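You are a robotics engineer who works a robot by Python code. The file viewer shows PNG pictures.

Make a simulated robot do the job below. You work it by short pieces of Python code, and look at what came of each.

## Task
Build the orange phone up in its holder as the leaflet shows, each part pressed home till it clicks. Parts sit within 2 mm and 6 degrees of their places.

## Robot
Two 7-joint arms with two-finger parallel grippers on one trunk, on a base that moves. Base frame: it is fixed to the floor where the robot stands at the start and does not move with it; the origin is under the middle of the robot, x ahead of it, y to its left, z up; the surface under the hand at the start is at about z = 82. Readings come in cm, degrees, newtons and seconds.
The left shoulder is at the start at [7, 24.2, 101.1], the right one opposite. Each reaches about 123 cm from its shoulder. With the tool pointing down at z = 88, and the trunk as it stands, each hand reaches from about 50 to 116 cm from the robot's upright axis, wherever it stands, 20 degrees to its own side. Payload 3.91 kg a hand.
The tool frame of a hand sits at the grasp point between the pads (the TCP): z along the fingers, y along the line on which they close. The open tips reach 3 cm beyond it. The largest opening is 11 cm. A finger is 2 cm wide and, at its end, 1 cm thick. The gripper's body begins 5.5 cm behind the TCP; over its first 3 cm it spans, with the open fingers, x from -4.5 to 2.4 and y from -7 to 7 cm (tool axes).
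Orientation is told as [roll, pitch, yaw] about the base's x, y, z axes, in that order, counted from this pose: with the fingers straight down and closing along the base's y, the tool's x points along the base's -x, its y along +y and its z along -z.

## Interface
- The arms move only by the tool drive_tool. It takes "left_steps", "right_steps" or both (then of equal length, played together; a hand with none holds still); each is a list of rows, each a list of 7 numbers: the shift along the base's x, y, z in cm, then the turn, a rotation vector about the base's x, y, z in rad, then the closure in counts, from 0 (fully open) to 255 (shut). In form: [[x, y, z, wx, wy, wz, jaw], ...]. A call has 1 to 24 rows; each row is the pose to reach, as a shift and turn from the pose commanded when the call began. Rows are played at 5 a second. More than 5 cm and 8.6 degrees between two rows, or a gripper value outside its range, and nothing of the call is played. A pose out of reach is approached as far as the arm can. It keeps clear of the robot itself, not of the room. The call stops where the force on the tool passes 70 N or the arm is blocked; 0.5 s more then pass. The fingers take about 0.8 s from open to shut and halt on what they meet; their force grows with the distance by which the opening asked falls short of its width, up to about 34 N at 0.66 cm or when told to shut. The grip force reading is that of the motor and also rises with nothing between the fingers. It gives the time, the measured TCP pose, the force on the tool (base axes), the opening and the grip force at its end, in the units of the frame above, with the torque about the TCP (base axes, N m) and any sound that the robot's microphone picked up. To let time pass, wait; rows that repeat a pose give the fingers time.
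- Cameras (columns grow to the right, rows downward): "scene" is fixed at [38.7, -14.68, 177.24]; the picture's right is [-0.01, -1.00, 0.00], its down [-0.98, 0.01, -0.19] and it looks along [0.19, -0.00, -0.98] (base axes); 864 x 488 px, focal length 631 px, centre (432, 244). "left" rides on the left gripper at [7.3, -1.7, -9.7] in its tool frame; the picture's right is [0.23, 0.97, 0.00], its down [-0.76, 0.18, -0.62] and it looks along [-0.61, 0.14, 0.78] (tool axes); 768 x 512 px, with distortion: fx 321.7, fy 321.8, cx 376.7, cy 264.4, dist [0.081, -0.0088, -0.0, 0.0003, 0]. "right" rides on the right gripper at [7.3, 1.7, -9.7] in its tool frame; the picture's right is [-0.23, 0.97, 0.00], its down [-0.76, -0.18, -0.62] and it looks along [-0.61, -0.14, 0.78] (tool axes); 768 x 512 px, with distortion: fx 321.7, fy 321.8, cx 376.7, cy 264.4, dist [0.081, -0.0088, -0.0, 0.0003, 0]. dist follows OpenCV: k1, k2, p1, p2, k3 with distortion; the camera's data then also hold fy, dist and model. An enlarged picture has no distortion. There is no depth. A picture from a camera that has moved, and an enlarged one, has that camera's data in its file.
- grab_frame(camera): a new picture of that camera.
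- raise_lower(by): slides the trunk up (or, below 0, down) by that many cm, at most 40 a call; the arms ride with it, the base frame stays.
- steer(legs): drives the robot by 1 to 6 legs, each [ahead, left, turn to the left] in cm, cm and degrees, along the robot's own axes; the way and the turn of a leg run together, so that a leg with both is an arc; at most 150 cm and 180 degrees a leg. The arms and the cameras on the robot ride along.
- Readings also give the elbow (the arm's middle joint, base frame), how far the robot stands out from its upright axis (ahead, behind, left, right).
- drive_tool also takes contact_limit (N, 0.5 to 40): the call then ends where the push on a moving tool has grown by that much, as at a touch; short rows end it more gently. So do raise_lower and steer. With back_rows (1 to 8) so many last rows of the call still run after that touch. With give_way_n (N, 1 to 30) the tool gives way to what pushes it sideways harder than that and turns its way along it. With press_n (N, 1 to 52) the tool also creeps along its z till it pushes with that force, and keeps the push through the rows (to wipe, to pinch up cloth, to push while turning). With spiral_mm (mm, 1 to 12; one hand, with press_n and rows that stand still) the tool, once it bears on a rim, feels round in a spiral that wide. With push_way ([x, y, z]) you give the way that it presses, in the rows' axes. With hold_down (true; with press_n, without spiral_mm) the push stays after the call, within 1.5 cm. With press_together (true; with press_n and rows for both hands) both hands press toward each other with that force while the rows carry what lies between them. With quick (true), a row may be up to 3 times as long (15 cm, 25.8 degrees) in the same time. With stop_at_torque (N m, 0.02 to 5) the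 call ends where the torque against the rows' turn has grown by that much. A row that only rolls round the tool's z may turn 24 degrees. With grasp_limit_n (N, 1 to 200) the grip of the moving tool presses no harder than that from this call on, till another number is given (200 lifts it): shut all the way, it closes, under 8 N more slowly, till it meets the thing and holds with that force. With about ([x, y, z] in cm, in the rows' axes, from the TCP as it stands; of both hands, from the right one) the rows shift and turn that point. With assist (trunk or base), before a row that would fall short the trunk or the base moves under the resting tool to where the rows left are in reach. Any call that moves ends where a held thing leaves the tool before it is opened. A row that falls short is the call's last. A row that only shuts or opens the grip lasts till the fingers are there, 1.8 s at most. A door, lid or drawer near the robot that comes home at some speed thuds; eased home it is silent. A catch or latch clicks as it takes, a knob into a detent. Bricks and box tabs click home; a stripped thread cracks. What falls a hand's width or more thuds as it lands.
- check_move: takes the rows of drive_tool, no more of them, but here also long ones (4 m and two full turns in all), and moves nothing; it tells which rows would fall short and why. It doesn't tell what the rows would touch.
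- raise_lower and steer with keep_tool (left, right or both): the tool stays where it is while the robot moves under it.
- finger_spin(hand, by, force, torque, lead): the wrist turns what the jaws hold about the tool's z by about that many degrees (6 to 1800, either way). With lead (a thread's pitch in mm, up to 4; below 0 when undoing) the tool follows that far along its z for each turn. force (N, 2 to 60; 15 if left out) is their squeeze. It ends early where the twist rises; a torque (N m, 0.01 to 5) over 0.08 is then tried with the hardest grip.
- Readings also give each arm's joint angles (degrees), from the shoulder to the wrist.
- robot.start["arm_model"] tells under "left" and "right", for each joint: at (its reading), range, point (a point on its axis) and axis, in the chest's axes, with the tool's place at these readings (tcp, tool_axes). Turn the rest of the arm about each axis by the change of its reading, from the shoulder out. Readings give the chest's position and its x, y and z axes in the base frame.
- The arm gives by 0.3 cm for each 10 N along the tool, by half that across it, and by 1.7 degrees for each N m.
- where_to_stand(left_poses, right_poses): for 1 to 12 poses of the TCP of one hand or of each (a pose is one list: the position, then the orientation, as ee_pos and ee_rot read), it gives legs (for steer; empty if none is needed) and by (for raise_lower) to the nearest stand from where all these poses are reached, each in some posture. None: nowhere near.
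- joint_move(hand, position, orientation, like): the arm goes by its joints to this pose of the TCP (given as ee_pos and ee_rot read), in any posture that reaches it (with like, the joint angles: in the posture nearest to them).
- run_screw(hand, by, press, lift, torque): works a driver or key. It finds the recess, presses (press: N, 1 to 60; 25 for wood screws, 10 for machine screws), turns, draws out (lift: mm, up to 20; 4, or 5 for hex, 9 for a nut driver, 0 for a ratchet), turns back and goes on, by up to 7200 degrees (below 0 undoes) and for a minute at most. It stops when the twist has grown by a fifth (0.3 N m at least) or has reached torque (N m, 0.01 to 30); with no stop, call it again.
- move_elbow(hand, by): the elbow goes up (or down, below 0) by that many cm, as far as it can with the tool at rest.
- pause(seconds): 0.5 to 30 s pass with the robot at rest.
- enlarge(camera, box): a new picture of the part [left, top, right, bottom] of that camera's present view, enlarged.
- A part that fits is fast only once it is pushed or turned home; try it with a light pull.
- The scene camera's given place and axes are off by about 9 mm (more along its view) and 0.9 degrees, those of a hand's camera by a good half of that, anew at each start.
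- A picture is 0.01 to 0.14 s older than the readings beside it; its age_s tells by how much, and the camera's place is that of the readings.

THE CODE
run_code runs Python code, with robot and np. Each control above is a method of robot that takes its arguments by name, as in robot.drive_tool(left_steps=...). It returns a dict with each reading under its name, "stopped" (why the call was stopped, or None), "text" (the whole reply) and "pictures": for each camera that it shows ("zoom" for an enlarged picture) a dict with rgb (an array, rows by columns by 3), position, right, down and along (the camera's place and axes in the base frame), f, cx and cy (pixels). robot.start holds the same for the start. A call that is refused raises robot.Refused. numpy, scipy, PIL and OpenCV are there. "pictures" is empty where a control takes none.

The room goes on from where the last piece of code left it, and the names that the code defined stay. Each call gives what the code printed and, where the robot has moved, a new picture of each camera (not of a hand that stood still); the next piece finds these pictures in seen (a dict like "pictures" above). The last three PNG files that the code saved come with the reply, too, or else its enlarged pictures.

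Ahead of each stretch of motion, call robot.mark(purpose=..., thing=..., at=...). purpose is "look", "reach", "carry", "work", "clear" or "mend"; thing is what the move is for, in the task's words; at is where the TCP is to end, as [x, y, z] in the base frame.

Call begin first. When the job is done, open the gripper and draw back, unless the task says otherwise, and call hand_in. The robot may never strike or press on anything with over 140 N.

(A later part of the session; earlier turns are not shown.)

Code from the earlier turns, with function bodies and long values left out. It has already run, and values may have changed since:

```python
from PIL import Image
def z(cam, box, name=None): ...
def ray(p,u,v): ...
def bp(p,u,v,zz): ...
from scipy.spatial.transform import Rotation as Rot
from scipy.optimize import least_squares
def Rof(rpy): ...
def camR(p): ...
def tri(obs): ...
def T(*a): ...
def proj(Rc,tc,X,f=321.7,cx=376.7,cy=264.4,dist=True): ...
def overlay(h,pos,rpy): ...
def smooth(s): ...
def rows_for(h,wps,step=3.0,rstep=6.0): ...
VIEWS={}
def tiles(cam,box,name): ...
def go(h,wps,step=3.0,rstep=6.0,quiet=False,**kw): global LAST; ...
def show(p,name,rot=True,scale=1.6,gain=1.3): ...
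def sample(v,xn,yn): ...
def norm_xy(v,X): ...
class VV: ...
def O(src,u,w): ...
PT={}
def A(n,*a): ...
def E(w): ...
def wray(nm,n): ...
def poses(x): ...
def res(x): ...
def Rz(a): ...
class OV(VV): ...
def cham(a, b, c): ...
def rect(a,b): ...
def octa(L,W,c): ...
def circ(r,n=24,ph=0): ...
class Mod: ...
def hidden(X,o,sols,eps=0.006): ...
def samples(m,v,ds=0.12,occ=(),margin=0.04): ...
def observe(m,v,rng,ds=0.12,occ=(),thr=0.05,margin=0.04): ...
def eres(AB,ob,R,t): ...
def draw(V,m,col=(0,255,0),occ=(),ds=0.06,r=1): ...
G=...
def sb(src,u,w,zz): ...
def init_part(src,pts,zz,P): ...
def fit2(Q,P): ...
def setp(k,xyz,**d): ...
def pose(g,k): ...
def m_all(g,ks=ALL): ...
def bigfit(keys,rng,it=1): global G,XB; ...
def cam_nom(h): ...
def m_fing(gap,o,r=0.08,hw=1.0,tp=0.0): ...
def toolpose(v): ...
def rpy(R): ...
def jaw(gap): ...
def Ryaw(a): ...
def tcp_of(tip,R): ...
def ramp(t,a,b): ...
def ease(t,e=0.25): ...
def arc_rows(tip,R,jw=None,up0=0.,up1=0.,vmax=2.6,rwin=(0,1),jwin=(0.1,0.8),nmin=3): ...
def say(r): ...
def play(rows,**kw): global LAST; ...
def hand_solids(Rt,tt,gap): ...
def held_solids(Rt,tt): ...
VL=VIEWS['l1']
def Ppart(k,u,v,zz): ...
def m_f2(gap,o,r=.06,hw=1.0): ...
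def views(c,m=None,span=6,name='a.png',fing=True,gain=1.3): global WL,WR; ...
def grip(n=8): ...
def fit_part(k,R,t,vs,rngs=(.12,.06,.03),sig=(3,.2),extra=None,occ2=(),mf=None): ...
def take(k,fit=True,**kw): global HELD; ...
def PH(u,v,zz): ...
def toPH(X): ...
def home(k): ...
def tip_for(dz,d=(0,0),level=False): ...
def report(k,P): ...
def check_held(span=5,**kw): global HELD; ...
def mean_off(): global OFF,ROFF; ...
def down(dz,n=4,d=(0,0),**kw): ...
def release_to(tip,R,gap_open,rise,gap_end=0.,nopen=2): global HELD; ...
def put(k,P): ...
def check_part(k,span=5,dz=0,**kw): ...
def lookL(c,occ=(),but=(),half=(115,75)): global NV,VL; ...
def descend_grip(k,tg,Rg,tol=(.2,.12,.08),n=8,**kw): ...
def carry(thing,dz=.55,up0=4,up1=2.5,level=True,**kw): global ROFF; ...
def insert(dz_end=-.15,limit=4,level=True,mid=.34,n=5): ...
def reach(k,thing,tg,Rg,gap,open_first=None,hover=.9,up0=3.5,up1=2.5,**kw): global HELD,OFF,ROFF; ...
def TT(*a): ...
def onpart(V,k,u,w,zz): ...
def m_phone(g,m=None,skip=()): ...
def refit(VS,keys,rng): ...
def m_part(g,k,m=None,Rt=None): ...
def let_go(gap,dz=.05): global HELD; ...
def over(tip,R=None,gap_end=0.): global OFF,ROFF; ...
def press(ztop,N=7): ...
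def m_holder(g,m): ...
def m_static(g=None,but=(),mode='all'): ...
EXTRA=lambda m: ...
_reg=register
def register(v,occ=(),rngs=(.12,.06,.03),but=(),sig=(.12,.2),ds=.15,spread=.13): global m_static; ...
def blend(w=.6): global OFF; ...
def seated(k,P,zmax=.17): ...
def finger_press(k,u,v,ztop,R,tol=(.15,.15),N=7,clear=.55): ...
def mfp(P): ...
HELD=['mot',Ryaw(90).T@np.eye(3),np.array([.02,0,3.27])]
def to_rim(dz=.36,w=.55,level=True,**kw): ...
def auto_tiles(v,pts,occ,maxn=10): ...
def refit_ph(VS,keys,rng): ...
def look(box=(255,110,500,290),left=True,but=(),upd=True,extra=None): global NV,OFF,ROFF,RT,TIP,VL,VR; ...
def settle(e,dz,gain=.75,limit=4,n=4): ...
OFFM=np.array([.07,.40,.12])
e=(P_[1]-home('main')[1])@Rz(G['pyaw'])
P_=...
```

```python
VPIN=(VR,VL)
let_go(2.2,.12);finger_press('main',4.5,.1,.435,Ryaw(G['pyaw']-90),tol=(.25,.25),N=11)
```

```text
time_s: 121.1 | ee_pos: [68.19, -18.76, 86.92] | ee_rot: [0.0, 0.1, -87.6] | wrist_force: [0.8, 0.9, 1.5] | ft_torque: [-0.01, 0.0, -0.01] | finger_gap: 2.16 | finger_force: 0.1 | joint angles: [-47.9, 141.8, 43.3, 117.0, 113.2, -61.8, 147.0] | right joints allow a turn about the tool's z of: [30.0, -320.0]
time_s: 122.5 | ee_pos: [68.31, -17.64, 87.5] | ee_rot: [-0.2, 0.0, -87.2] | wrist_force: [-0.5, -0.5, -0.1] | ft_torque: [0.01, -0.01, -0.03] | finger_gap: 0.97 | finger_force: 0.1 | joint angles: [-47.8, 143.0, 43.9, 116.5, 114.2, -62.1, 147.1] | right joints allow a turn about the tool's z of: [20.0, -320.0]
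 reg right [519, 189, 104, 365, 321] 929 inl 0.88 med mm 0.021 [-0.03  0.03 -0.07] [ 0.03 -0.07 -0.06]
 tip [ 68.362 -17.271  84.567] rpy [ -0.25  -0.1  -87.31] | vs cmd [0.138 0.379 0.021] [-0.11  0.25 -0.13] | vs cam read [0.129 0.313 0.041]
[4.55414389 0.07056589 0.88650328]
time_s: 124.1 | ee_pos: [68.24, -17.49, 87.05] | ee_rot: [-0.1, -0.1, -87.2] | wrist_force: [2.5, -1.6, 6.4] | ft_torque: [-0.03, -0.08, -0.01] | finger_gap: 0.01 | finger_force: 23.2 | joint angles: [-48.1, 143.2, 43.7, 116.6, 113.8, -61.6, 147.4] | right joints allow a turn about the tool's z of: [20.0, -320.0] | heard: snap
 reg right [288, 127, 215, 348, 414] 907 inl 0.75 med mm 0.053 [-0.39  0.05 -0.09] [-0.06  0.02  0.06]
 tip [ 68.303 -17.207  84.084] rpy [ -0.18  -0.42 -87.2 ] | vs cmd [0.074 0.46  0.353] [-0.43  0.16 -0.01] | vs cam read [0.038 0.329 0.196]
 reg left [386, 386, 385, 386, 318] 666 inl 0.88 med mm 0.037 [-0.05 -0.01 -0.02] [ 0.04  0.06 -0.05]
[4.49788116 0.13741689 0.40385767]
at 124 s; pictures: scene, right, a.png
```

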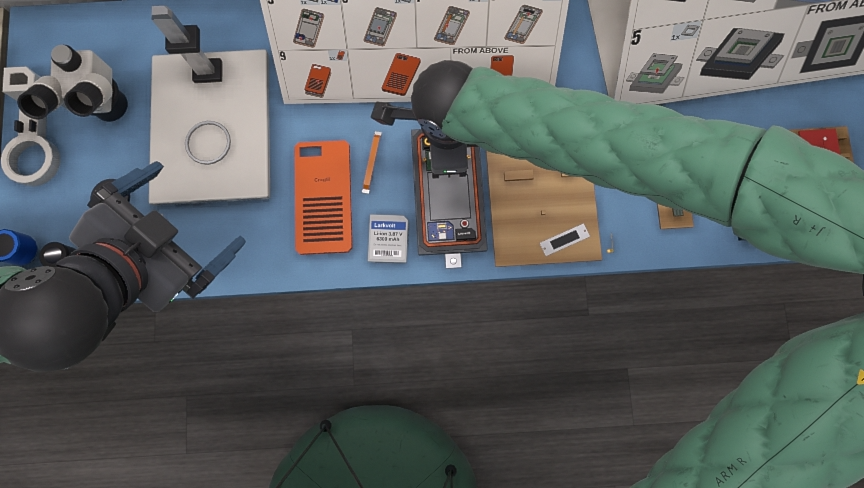

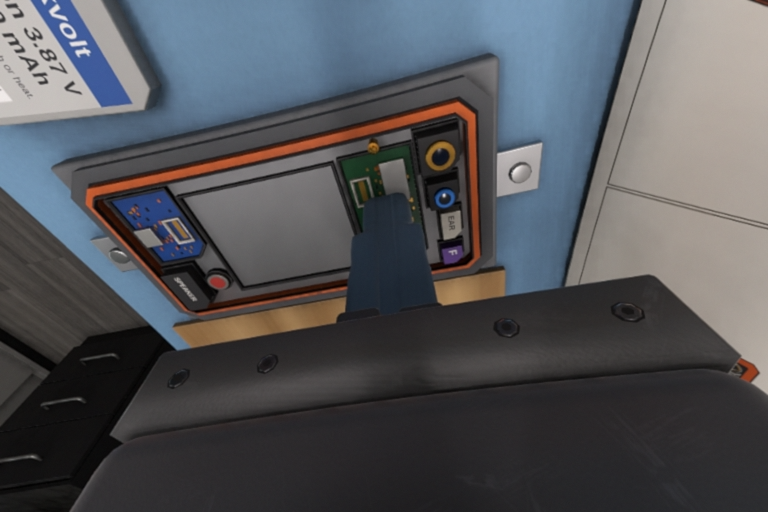

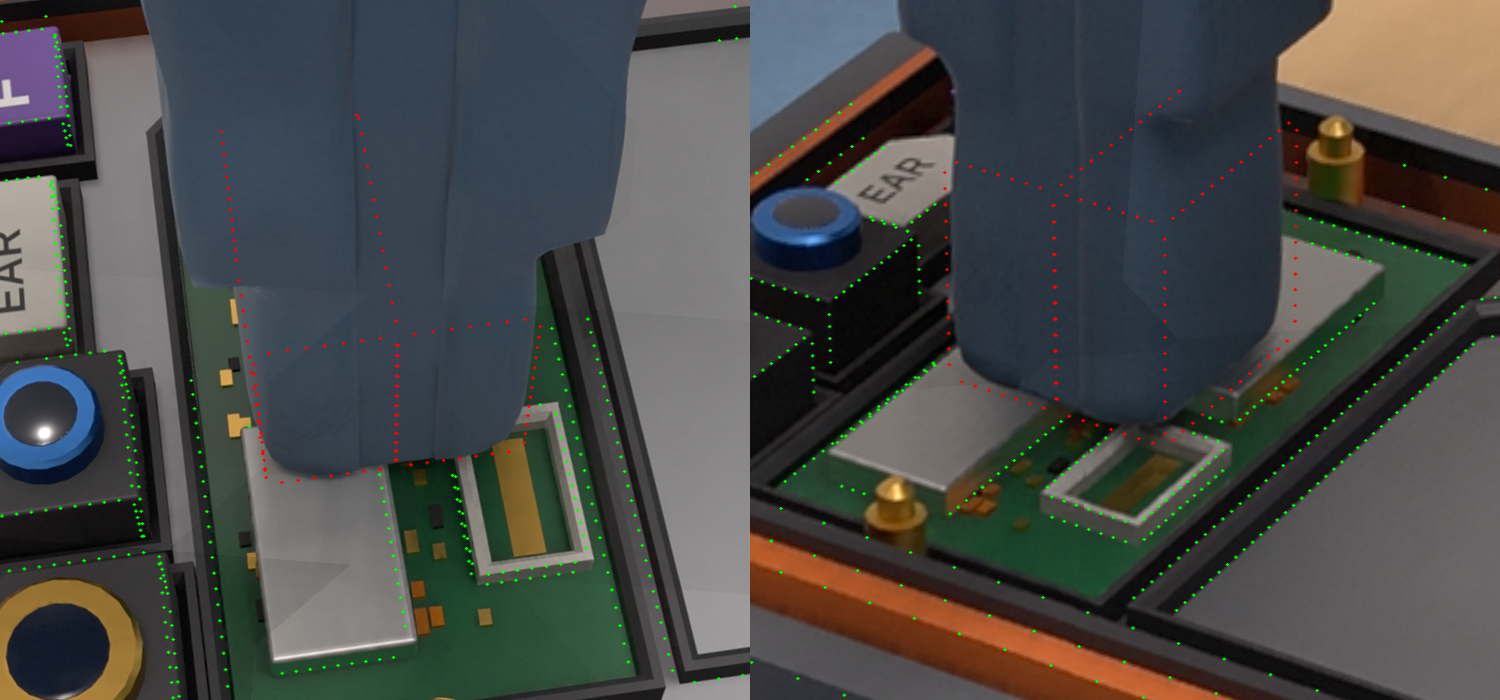

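```python
_reg0=_reg
def _reg(v,occ,rngs,but,sig,ds,spread):
    _reg0(v,occ,(rngs[0],rngs[1],rngs[1]*.8,rngs[2]),but,sig,ds,spread)
MODE='table';OFF=OFFM.copy()
Rg=Ryaw(G['bat_yaw']);tg=Ppart('bat',0,0,.62);print(toPH(tg+Rg@[-1,-4.15,0]),toPH(tg+Rg@[1,-4.15,0]))
reach('bat','battery',tg,Rg,6.3,hover=1.5,up0=3.5,up1=3,jwin=(.25,.65));views(tg,m_static(),span=12)
```

```text
[-6.369625    5.32124596 -1.03309968] [-8.36138672  5.50258882 -1.03309968]
15 every row is in reach
time_s: 127.9 | ee_pos: [56.35, -8.7, 86.85] | ee_rot: [-0.2, 0.3, -2.8] | wrist_force: [-0.3, -0.1, 0.2] | ft_torque: [0.0, 0.0, 0.01] | finger_gap: 6.3 | finger_force: 0.0 | joint angles: [-53.5, 144.0, 56.8, 129.6, 107.4, -65.3, 84.0] | right joints allow a turn about the tool's z of: [90.0, -250.0]
 reg right [63, 57, 139, 75, 203] 450 inl 0.72 med mm 0.030 [-0.13 -0.1  -0.07] [-0.17 -0.06 -0.12]
 tip [56.292 -8.488 84.042] rpy [-0.3   0.12 -2.68] | vs cmd [0.001 0.302 0.015] [-0.3   0.14 -0.29] | vs cam read [-0.046  0.276 -0.004]
 reg left [133, 133, 133, 77, 135] 264 inl 0.80 med mm 0.036 [0.07 0.05 0.02] [ 0.03  0.04 -0.01]
err [-0.076 -0.113  1.395]
at 128 s; pictures: scene, right, b.png, a.png
```

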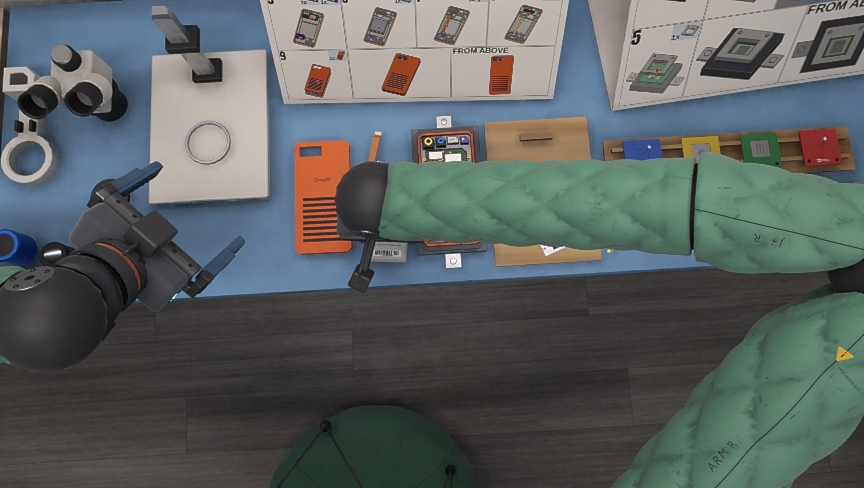

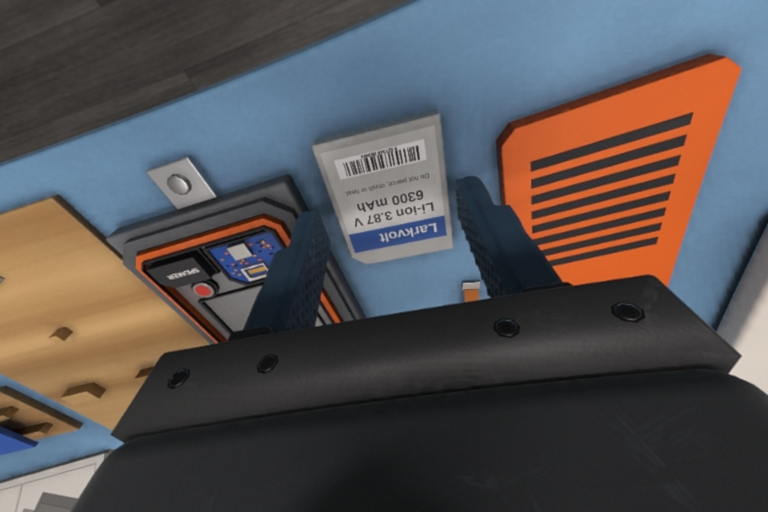

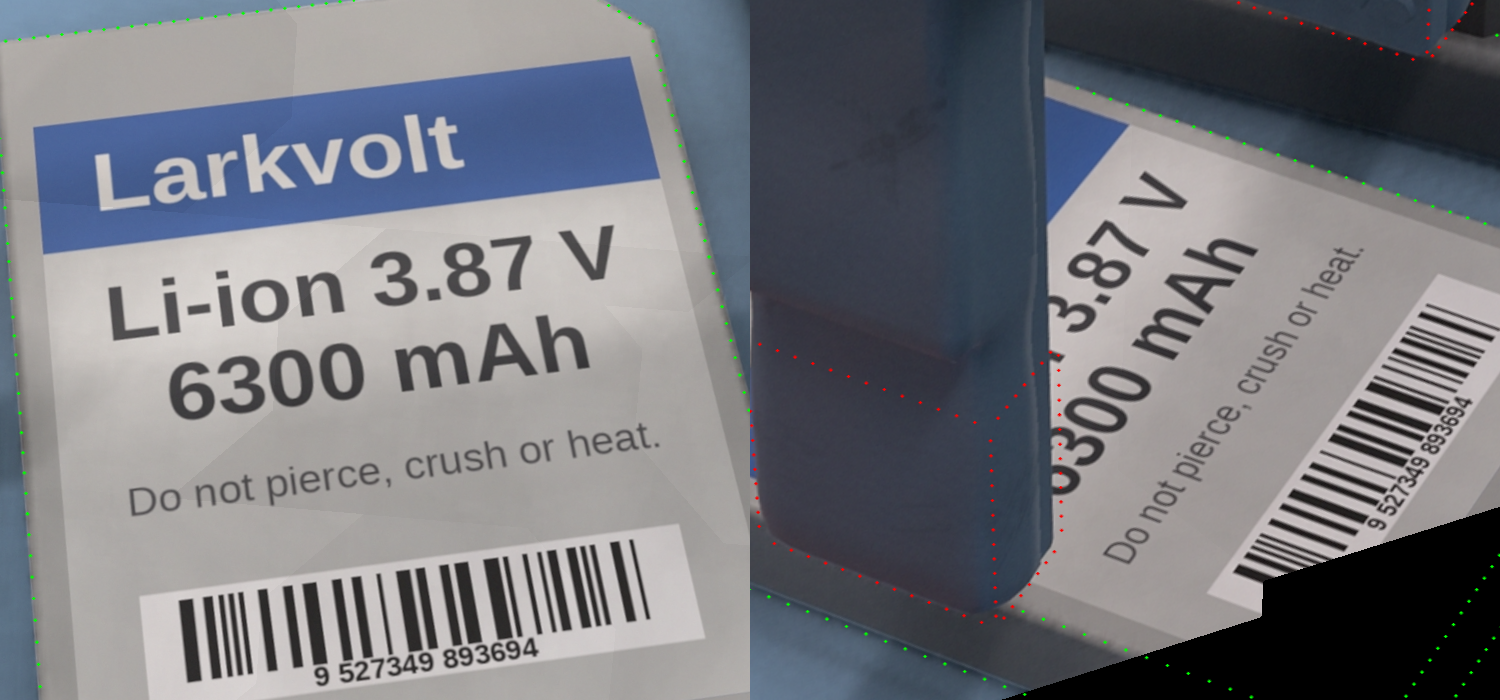

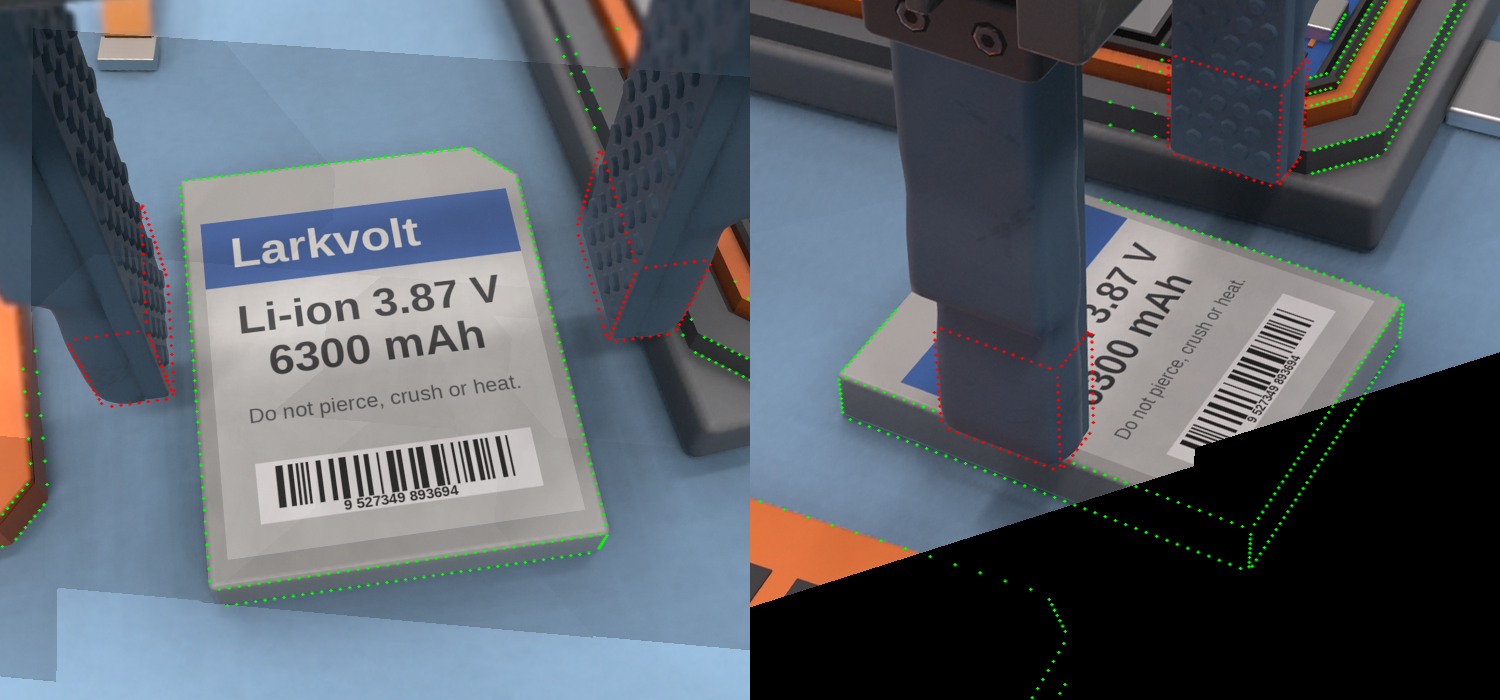

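```python
Ob=OV('s0',Ppart('bat',0,0,.91),G['bat_yaw'],100,700,820)
Q=np.array([onpart(WR,'bat',u,w,.91) for u,w in[(201,225),(506,188),(521,250),(205,289)]]);print(Q.round(3))
Q2=np.array([onpart(WR,'bat',u,w,.91) for u,w in[(254,463),(530,427),(543,486),(261,523)]]);print(Q2.round(3))
LAB=[(rect(*(np.abs(q-q.mean(0)).mean(0)*2)[:2])+q.mean(0)[:2]) for q in(Q,Q2)]
_mp2=m_part
def m_part(g,k,m=None,Rt=None):
    m=_mp2(g,k,m,Rt)
    if k=='bat':
        for P in LAB: m.ring(P,g['bat_h']+.002)
    return m
draw(Ob,m_part(G,'bat'),ds=.15).save('b.png')
blend(.6);descend_grip('bat',tg+[0,.05,0],Rg,tol=(.3,.15,.1),n=12)
```

```text
[[ 2.607  2.558  0.91 ]
 [ 2.61  -2.642  0.91 ]
 [ 1.343 -2.633  0.91 ]
 [ 1.351  2.581  0.91 ]]
[[-1.764  2.077  0.91 ]
 [-1.79  -2.105  0.91 ]
 [-2.742 -2.094  0.91 ]
 [-2.703  2.063  0.91 ]]
time_s: 129.0 | ee_pos: [56.33, -8.76, 85.58] | ee_rot: [0.2, -0.2, -2.4] | wrist_force: [-0.2, 0.6, 0.0] | ft_torque: [-0.02, -0.03, 0.03] | finger_gap: 6.3 | finger_force: 0.0 | joint angles: [-54.9, 144.2, 56.6, 129.7, 105.3, -64.3, 84.6] | right joints allow a turn about the tool's z of: [90.0, -250.0]
 reg right [259, 80, 167, 55, 259] 551 inl 0.84 med mm 0.033 [ 0.01 -0.08  0.14] [-0.09 -0.08 -0.01]
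 tip [56.421 -8.295 82.635] rpy [ 0.29 -0.22 -2.16] | vs cmd [0.07  0.356 0.024] [-0.02 -0.1  -0.06] | vs cam read [0.016 0.296 0.084]
 err in tool axes [-0.052  0.031  0.013]
time_s: 130.5 | ee_pos: [56.32, -8.51, 85.7] | ee_rot: [0.1, -0.1, -2.4] | wrist_force: [-0.2, 0.4, 0.6] | mean force: [-0.12, 0.33, 0.46] | ft_torque: [0.06, -0.01, 0.03] | finger_gap: 5.79 | finger_force: 9.7 | joint angles: [-54.9, 144.2, 56.6, 129.7, 105.6, -64.4, 84.4] | right joints allow a turn about the tool's z of: [90.0, -250.0]
 reg right [126, 50, 126, 58, 101] 209 inl 0.98 med mm 0.019 [-0.03 -0.04 -0.  ] [ 0.    0.08 -0.21]
 tip [56.4   -8.259 82.75 ] rpy [ 0.03 -0.07 -2.22] | vs cmd [0.057 0.405 0.14 ] [-0.27  0.06 -0.11] | vs cam read [ 0.081  0.42  -0.113]
 reg left [78, 78, 78, 57, 78] 116 inl 1.00 med mm 0.007 [0.09 0.01 0.04] [ 0.    0.03 -0.01]
 fit bat [('right', 456, 456, 0.061), ('left', 232, 355, 0.046)] moved [0.28 0.1  0.32] [-0.032  0.137  0.026] sd [0.09 0.06 0.04] [0.003 0.002 0.004]
 in tool [0.068 0.022 3.697]
at 131 s; pictures: scene, right, b.png, a.png
```

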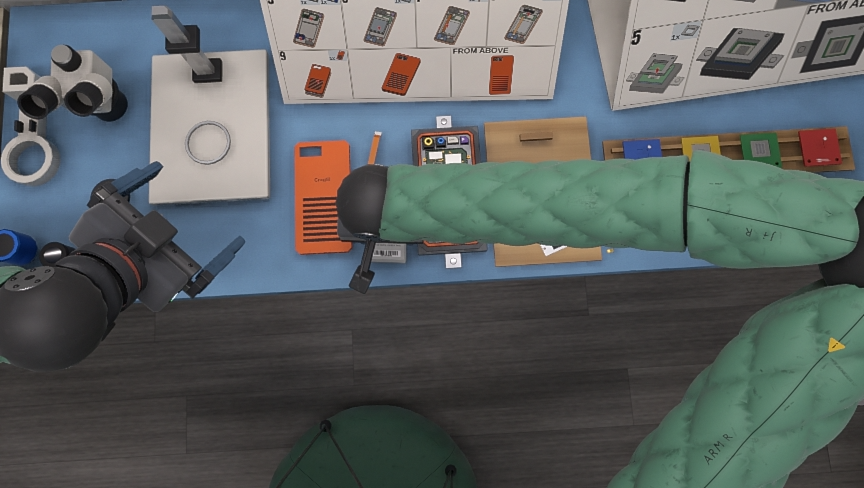

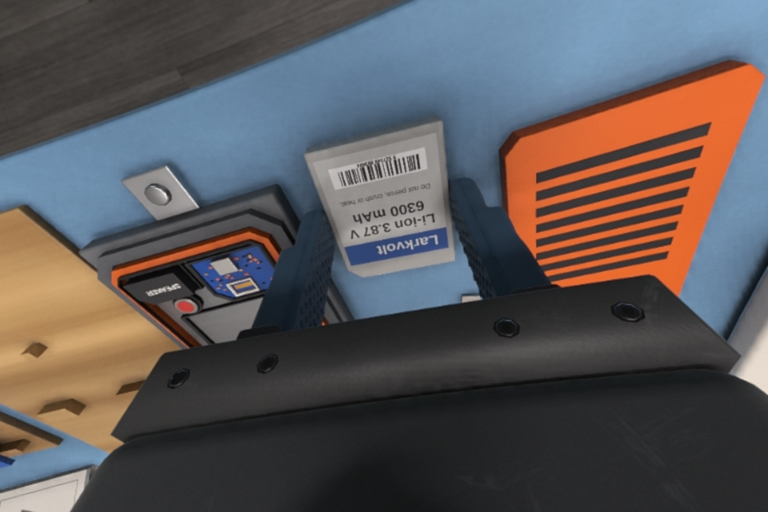

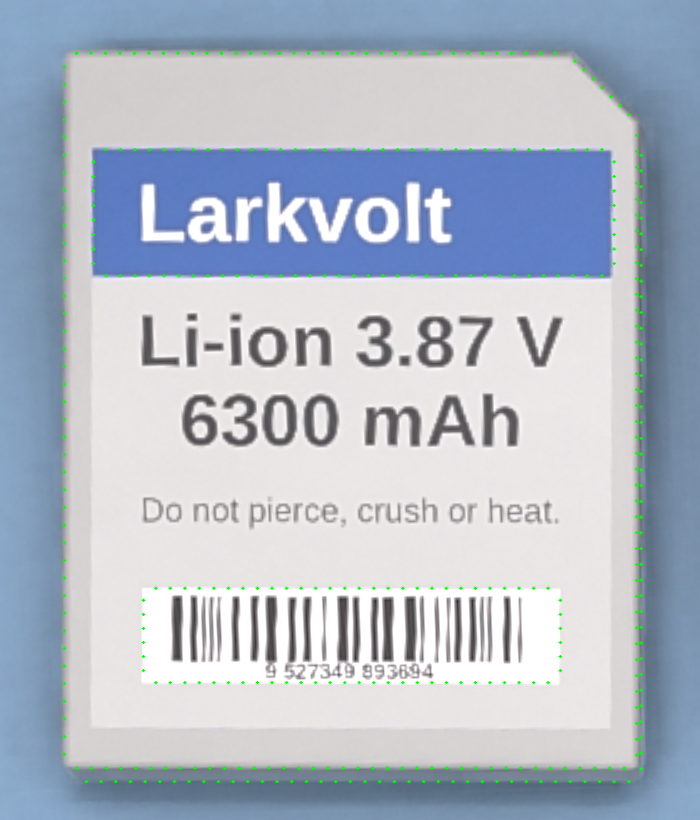

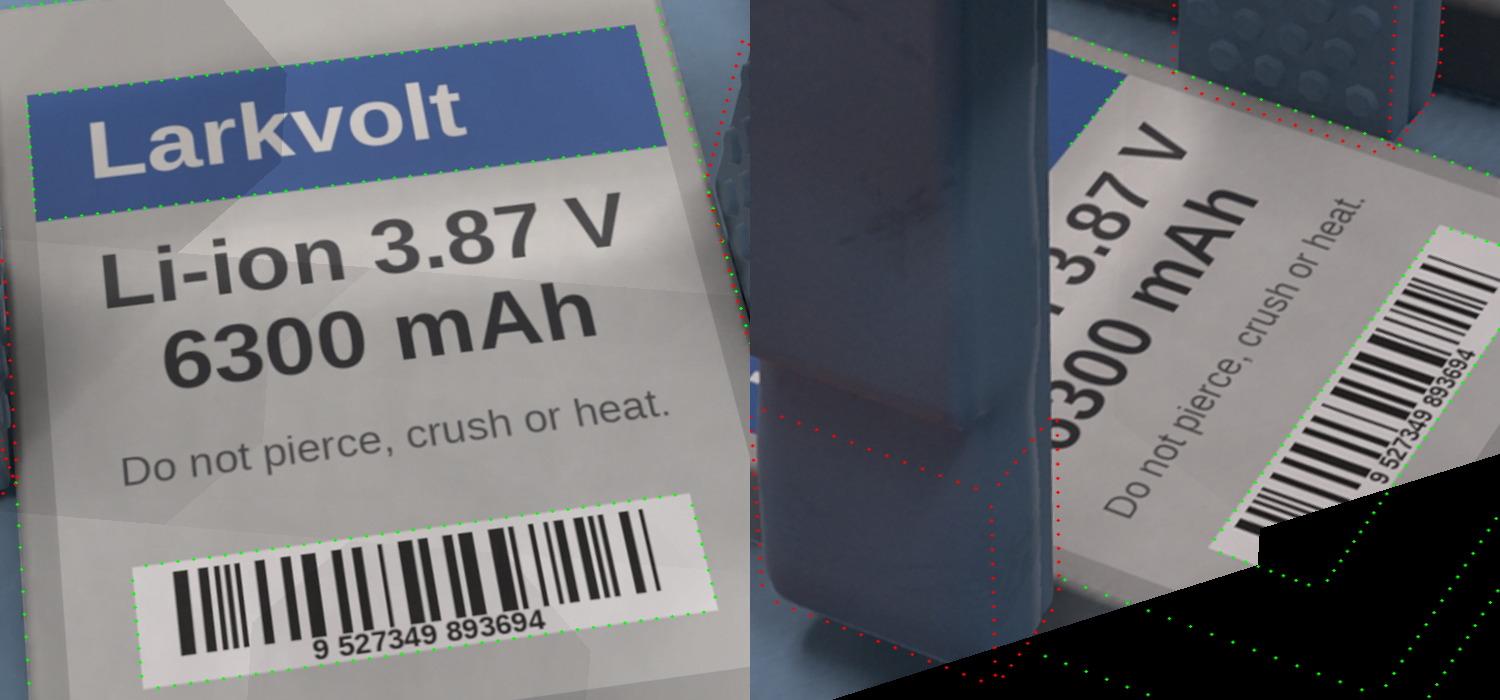

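```python
LAB=[rect(1.26,5.2)+[1.975,0],rect(.95,4.165)+[-2.255,0]];G['bat_b']=5.76;G['bat_a']=7.16;HELD[2][1]=0.
robot.mark(purpose='carry',thing='battery',at=tcp_of(*tip_for(0.1)).round(1).tolist())
play([[0,0,h,0,0,0,255.] for h in(.1,.3,.55,.7)]);look();P_=check_held(span=11,rngs=(.08,.05,.03,.025))
```

```text
time_s: 131.8 | ee_pos: [56.51, -8.66, 86.41] | ee_rot: [0.1, 0.0, -2.3] | wrist_force: [0.2, 0.3, -0.6] | ft_torque: [0.01, -0.03, 0.03] | finger_gap: 5.79 | finger_force: 10.5 | joint angles: [-54.3, 144.1, 56.8, 129.5, 106.4, -64.8, 83.9] | right joints allow a turn about the tool's z of: [90.0, -250.0]
 reg right [149, 149, 44, 149, 43] 242 inl 0.97 med mm 0.023 [-0.07 -0.02 -0.02] [ 0.01 -0.08  0.01]
 tip [56.493 -8.301 83.427] rpy [-0.02 -0.12 -2.19] | vs cmd [0.147 0.367 0.116] [-0.33  0.02 -0.09] | vs cam read [0.09  0.258 0.076]
 reg left [81, 81, 81, 56, 81] 119 inl 1.00 med mm 0.007 [0.08 0.01 0.05] [ 0.    0.03 -0.01]
 fit bat [('right', 448, 449, 0.054), ('left', 252, 341, 0.072)] moved [-0.08 -0.01 -0.19] [ 0.011 -0.002 -0.018] sd [0.08 0.05 0.04] [0.003 0.002 0.004]
 in tool [ 0.056 -0.003  3.715] tip in phone [-6.861  9.612 -0.254]
 bat vs home: duvz [-5.819  9.615 -0.969] rot [ 0.13  0.06 -5.04]
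at 132 s; pictures: scene, right, a.png
```

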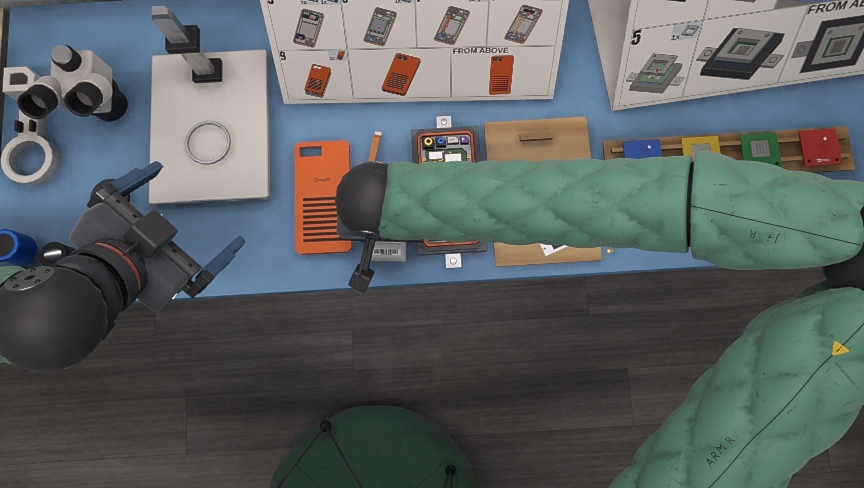

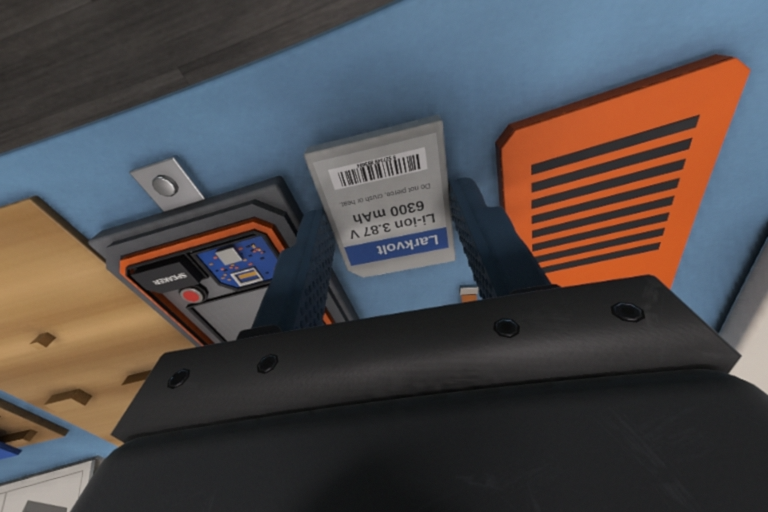

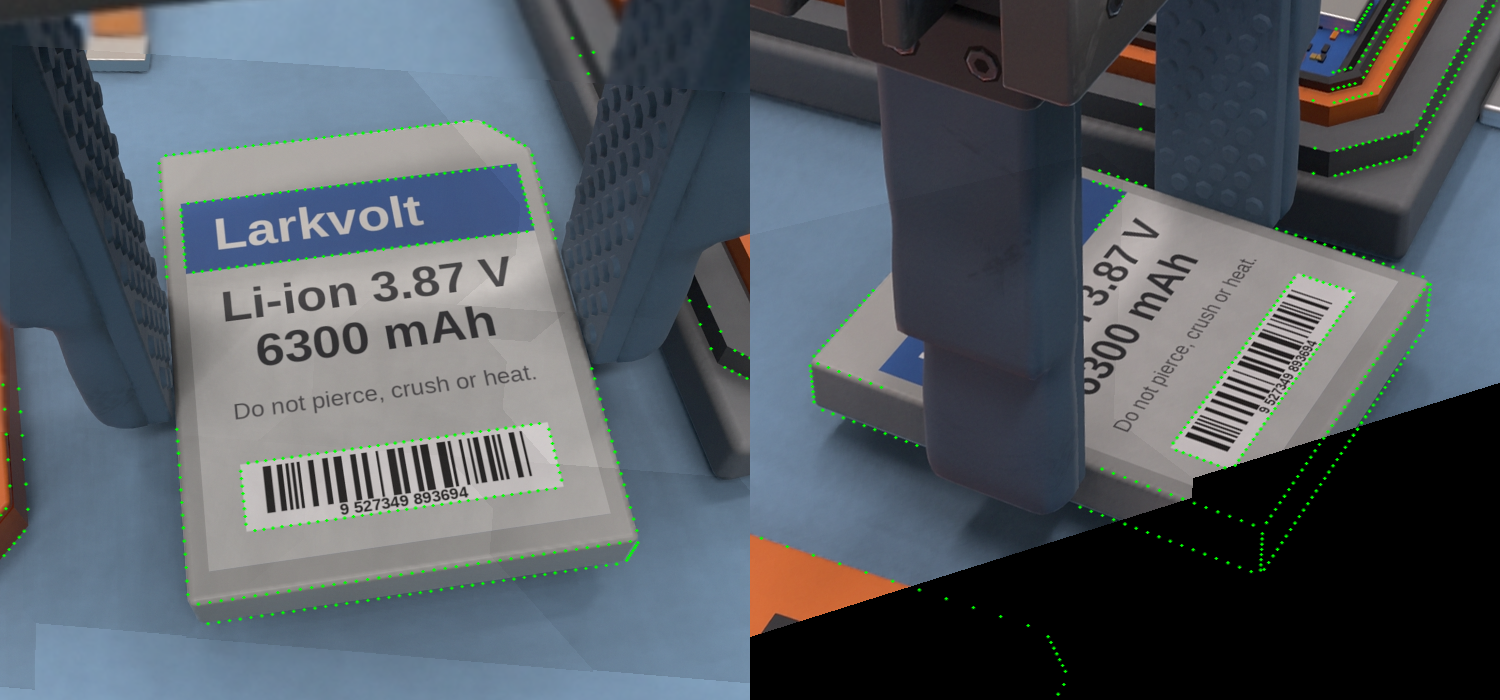

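```python
MODE='phone';OFF=OFFM+[0,.04,0];P_=carry('battery',dz=.75,up0=5,up1=2,vmax=1.6);P_=check_held(span=11,rngs=(.04,.03,.025),sig=(1.5,.05))
```

```text
15 [0.  0.  2.8] every row is in reach
time_s: 135.2 | ee_pos: [62.79, -18.08, 88.01] | ee_rot: [-0.2, 0.3, 2.9] | wrist_force: [0.3, 0.6, -0.4] | ft_torque: [-0.02, -0.02, -0.02] | finger_gap: 5.79 | finger_force: 10.3 | joint angles: [-53.7, 134.6, 54.9, 123.7, 106.9, -70.9, 64.9] | right joints allow a turn about the tool's z of: [110.0, -240.0]
 reg right [251, 96, 138, 88, 96] 473 inl 0.82 med mm 0.043 [-0.09 -0.05 -0.03] [-0.02  0.02 -0.08]
 tip [ 62.865 -17.746  85.11 ] rpy [-0.43  0.14  2.89] | vs cmd [0.164 0.331 0.084] [-0.43  0.12  0.05] | vs cam read [ 0.062  0.34  -0.008]
 reg left [436, 435, 436, 435, 436] 876 inl 0.79 med mm 0.037 [ 0.04 -0.02 -0.04] [0.05 0.01 0.01]
 fit bat [('right', 440, 440, 0.069), ('left', 311, 357, 0.141)] moved [-0.11 -0.14  0.03] [ 0.005  0.001 -0.009] sd [0.08 0.05 0.04] [0.003 0.002 0.004]
 in tool [ 0.05  -0.003  3.724] tip in phone [-0.959 -0.134  1.429]
 bat vs home: duvz [ 0.085 -0.142  0.706] rot [-0.4   0.18  0.07]
 fit bat [('right', 439, 440, 0.068), ('left', 278, 357, 0.102)] moved [-0.03  0.04 -0.01] [0.001 0.    0.   ] sd [0.08 0.05 0.04] [0.003 0.002 0.004]
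 in tool [ 0.05  -0.003  3.723] tip in phone [-0.959 -0.134  1.429]
 bat vs home: duvz [ 0.086 -0.142  0.706] rot [-0.43  0.23  0.06]
at 135 s; pictures: scene, right, a.png
```

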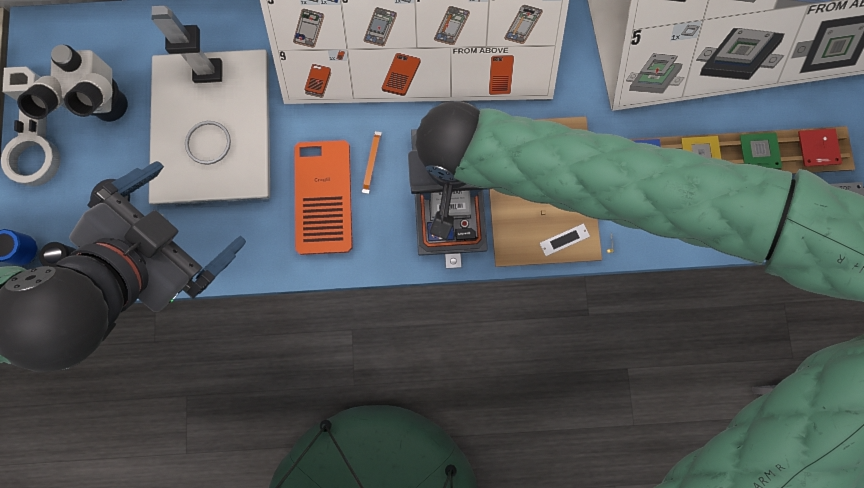

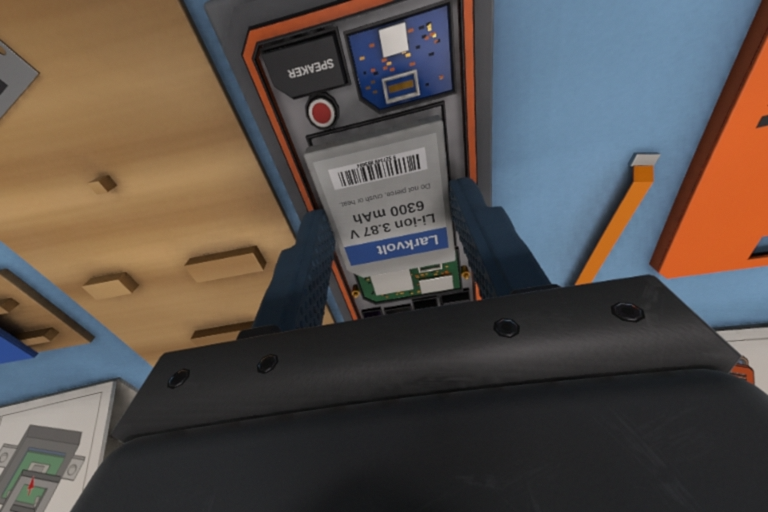

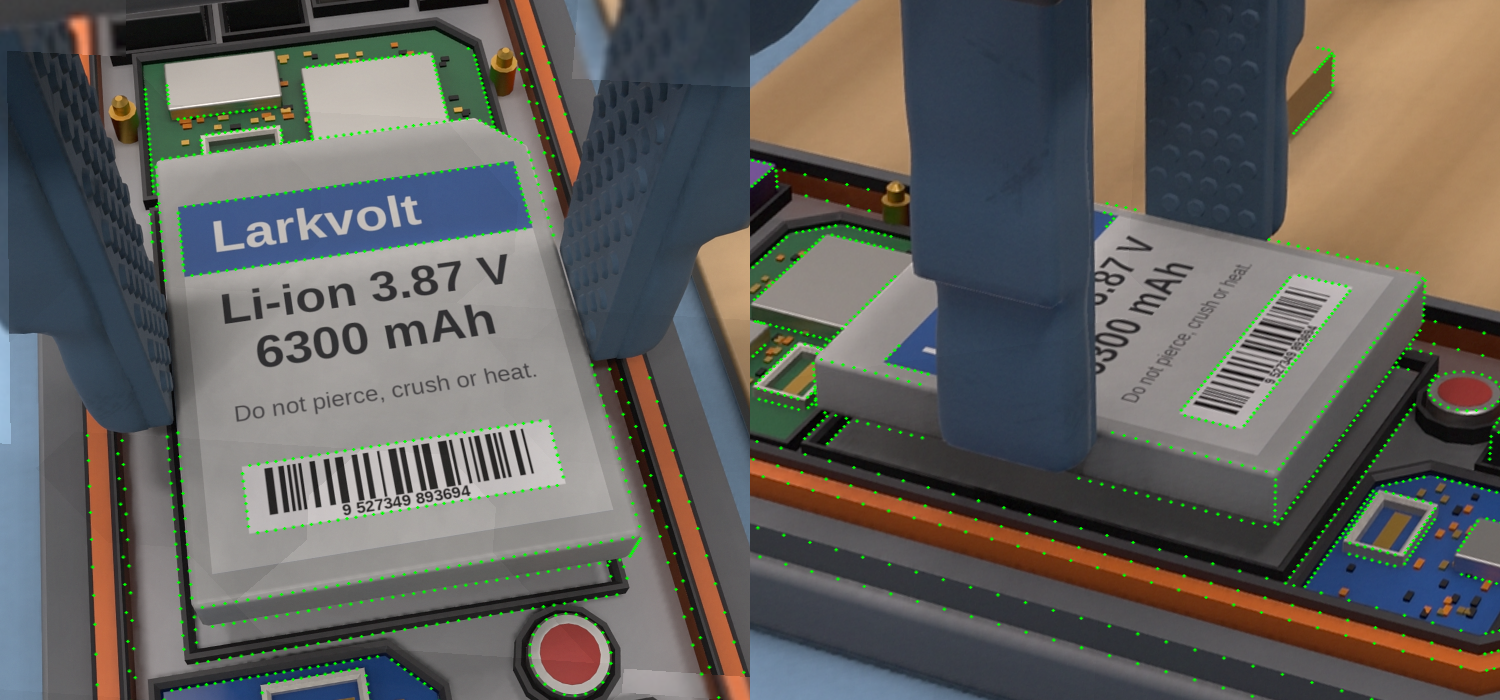

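```python
OFFM=np.array([.07,.42,.11]);P_,e=to_rim(.38,w=.6,span=11)
if np.hypot(*e[:2])<.1:
    settle(e,e[2]+.25,limit=12,n=6);look();P_=check_held(span=11,rngs=(.05,.03,.025),sig=(1.5,.05))
```

```text
time_s: 136.3 | ee_pos: [62.73, -17.96, 87.6] | ee_rot: [0.2, -0.3, 2.8] | wrist_force: [-1.1, 0.2, -0.5] | ft_torque: [-0.02, -0.02, -0.02] | finger_gap: 5.79 | finger_force: 10.1 | joint angles: [-53.9, 134.4, 54.8, 124.1, 106.2, -70.1, 65.2] | right joints allow a turn about the tool's z of: [110.0, -240.0]
 reg right [180, 75, 67, 269, 181] 505 inl 0.85 med mm 0.025 [-0.15 -0.06  0.01] [ 0.04 -0.08  0.02]
 tip [ 62.789 -17.644  84.727] rpy [ 0.1  -0.28  2.89] | vs cmd [0.129 0.33  0.038] [-0.32 -0.16  0.1 ] | vs cam read [0.131 0.236 0.075]
 reg left [435, 435, 435, 435, 435] 873 inl 0.80 med mm 0.038 [ 0.03  0.02 -0.02] [0.05 0.01 0.  ]
 fit bat [('right', 438, 441, 0.063), ('left', 318, 357, 0.117)] moved [0.1  0.   0.02] [-0.004 -0.001  0.007] sd [0.07 0.05 0.04] [0.003 0.002 0.004]
 in tool [ 0.054 -0.002  3.717] tip in phone [-1.031 -0.029  1.047]
 bat vs home: duvz [ 0.015 -0.03   0.33 ] rot [ 0.21 -0.2   0.07]
time_s: 137.9 | ee_pos: [62.58, -18.01, 87.25] | ee_rot: [0.2, -0.3, 2.9] | wrist_force: [0.2, -1.3, 3.1] | ft_torque: [-0.07, 0.03, -0.01] | finger_gap: 5.79 | finger_force: 9.9 | joint angles: [-54.1, 134.5, 54.5, 124.2, 105.9, -69.8, 65.4] | right joints allow a turn about the tool's z of: [110.0, -240.0] | heard: snap
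 reg right [282, 185, 281, 75, 172] 536 inl 0.84 med mm 0.029 [-0.11  0.03  0.01] [-0.05  0.1  -0.  ]
 tip [ 62.76  -17.608  84.385] rpy [ 0.09 -0.28  2.87] | vs cmd [0.114 0.345 0.275] [-0.33 -0.16  0.09] | vs cam read [0.029 0.402 0.051]
 reg left [428, 430, 428, 430, 430] 883 inl 0.79 med mm 0.044 [0.02 0.01 0.01] [0.03 0.05 0.  ]
 fit bat [('right', 396, 396, 0.061), ('left', 247, 274, 0.105)] moved [-0.14  0.17 -0.04] [-0.005  0.001  0.004] sd [0.07 0.05 0.04] [0.003 0.002 0.004]
 in tool [ 0.06  -0.002  3.713] tip in phone [-1.057  0.009  0.704]
 bat vs home: duvz [-0.018  0.008 -0.009] rot [ 0.06 -0.02  0.02]
at 138 s; pictures: scene, right, a.png
```

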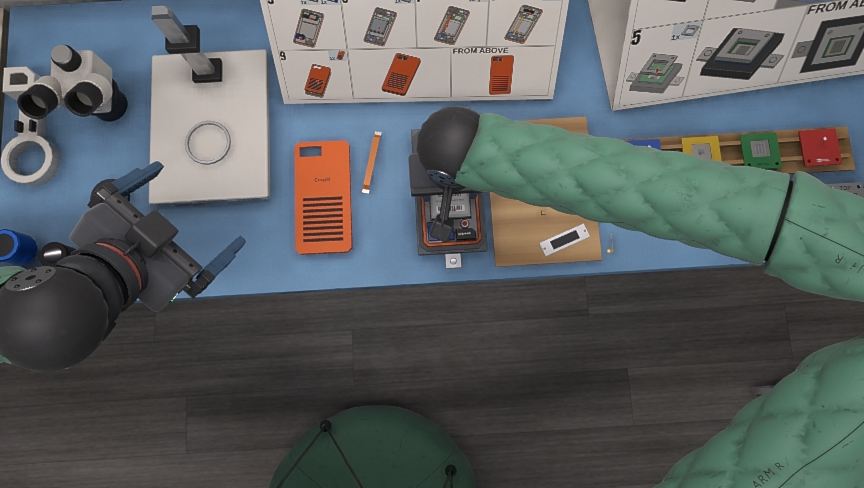

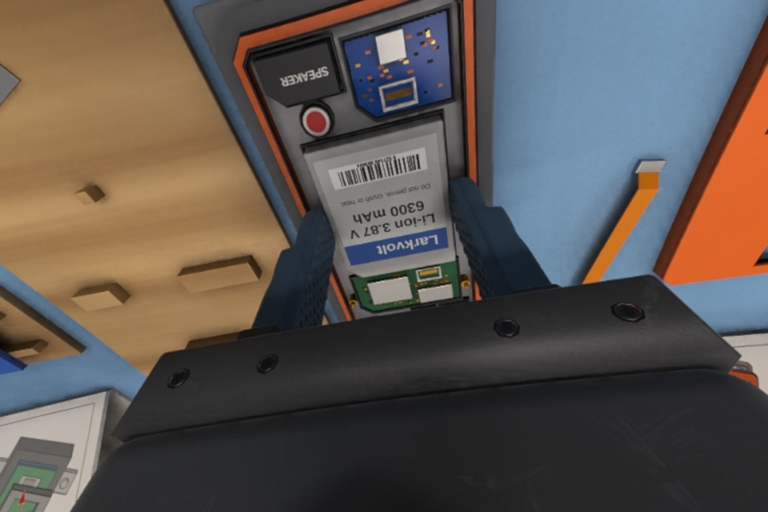

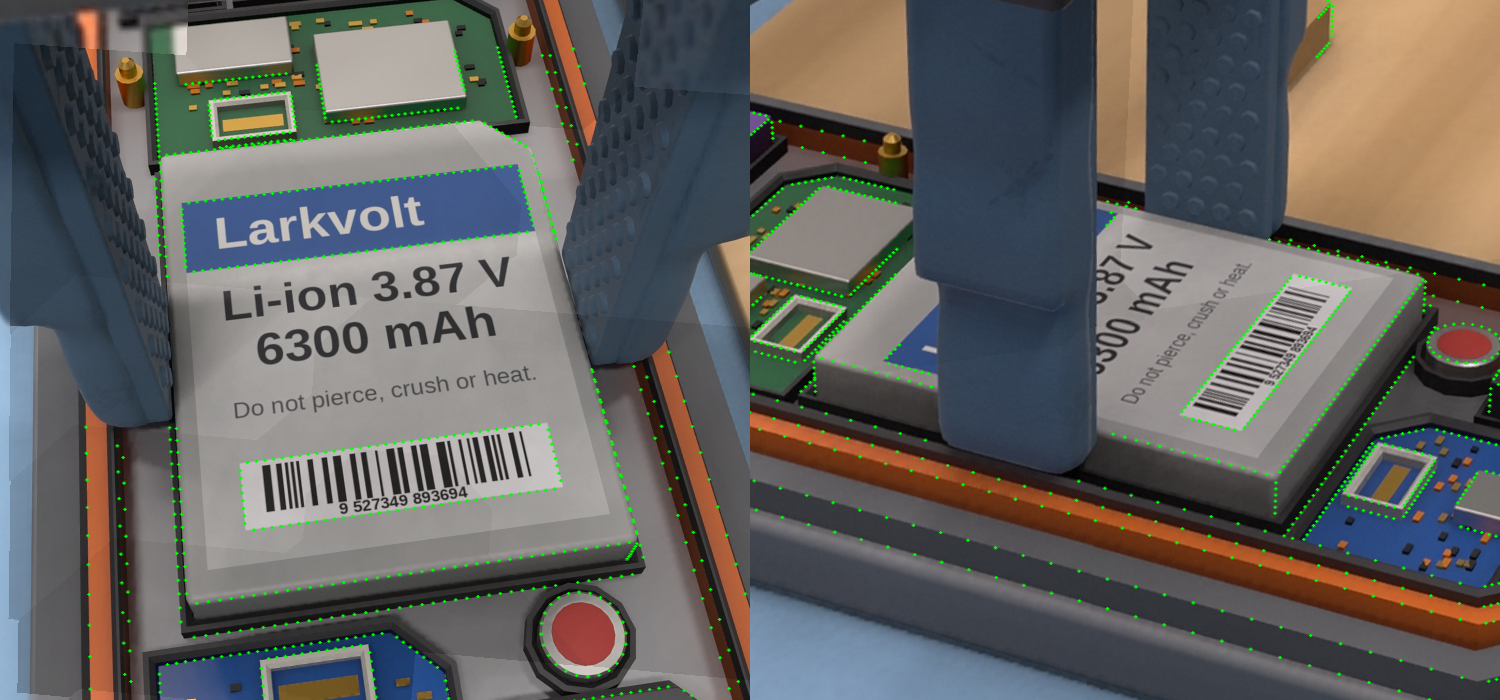

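```python
VR['tiles']+=tiles('right',[570,140,700,290],'tmp')['tiles'];VRb=dict(VR);VRb['t']=VR['t']+[0.01,0.04,0]
fx=[tri([wray(*o) for o in PT['fx%d'%i]])[0] for i in range(4)];print(np.round(fx,3))
c=np.mean(fx,0);d=fx[0]+fx[1]-fx[2]-fx[3]
setp('flex',(c[0],c[1],np.degrees(np.arctan2(d[1],d[0]))),h=c[2]-G['zt'],L=4.7,pa=.6,pb=1.1,ph=.3,w=.9,u1=3.86,u2=3.86,th=.04)
_mp3=m_part
def m_part(g,k,m=None,Rt=None):
    if k!='flex': return _mp3(g,k,m,Rt)
    m=(m or Mod()).at(*(Rt or pose(g,k)));w=g['flex_w']/2;h=g['flex_h'];L=g['flex_L']
    for s_,ub in((1,g['flex_u1']),(-1,g['flex_u2'])):
        m.prism(rect(g['flex_pa'],g['flex_pb'])+[s_*L,0],0,g['flex_ph'])
        a=np.array([s_*ub,0,h]);b=np.array([s_*(L-g['flex_pa']/2),0,g['flex_ph']]);n=np.linalg.norm(b-a);ex=(b-a)/n;ey=np.array([0,1.,0]);R_,t_=m.R,m.t
        m.sol.append((rect(n+.05,2*w+.06),-.05,.05,R_@np.stack([ex,ey,np.cross(ex,ey)],1),t_+R_@(a+b)/2))
    P=np.array([[g['flex_u1'],w],[-g['flex_u2'],w],[-g['flex_u2'],-w],[g['flex_u1'],-w]]);m.ring(P,h);m.solid(P,h-g['flex_th'],h)
    return m
def fit_keys(mf,keys,vs,rngs=(.08,.05,.03),ds=.08):
    for rng in rngs:
        obs=[(v,observe(mf(G),v,rng,ds,hand_solids(*toolpose(v),v['gap']) if 'gap' in v else ())) for v in vs];obs=[(v,o) for v,o in obs if o is not None and len(o['I'])];x0=np.array([G[k] for k in keys])
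        def f(x):
            AB=mf({**G,**dict(zip(keys,x))}).arr();r=.4*min(1,.04/rng)*np.concatenate([eres(AB,o,v['R'],v['t']) for v,o in obs]);return np.r_[np.sign(r)*np.sqrt(np.log1p(r*r)),(x-x0)/.3]
        G.update(zip(keys,least_squares(f,x0,x_scale='jac').x))
    AB=mf(G).arr();print([(len(o['I']),round(float(10*np.median(np.abs(eres(AB,o,v['R'],v['t'])/o['w']))),3)) for v,o in obs],{k:round(float(G[k]),3) for k in keys})
fit_keys(lambda g:m_part(g,'flex'),[k for k in G if k.startswith('flex') and k!='flex_th'],[VIEWS['s0'],VIEWS['l0'],VIEWS['l1'],VRb])
ims=[draw(VV(v,Ppart('flex',u,0,.45),3,500,450),m_part(G,'flex'),ds=.15).im for v,u in(('l1',4.2),('l1',-4.2),(VRb,-4.2))]
ims2=[VV(v,PH(4.5,s_*3.35,G['zf']+.65),2,500,450) for v,s_ in((VPIN[1],1),(VPIN[0],1),(VPIN[0],-1))]
for V,s_ in zip(ims2,(1,1,-1)):
    for r_,h_ in((.25,.62),(.12,.9)): V.dot(np.array([PH(4.5+a,s_*3.35+b,G['zf']+h_) for a,b in circ(r_,16)]),(0,255,0),1)
Image.fromarray(np.vstack([np.hstack(ims),np.hstack([V.im for V in ims2])])).save('a.png')
```

```text
[[72.31  -6.181 82.927]
 [72.141 -7.085 82.92 ]
 [64.776 -4.665 82.892]
 [64.6   -5.566 82.965]]
[(166, 0.194), (104, 0.062), (181, 0.162), (99, 0.084)] {'flex_x': 68.455, 'flex_y': -5.841, 'flex_yaw': -11.521, 'flex_h': 0.969, 'flex_L': 4.701, 'flex_pa': 0.554, 'flex_pb': 1.056, 'flex_ph': 0.357, 'flex_w': 0.909, 'flex_u1': 3.87, 'flex_u2': 3.855}
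at 138 s; pictures: a.png
```

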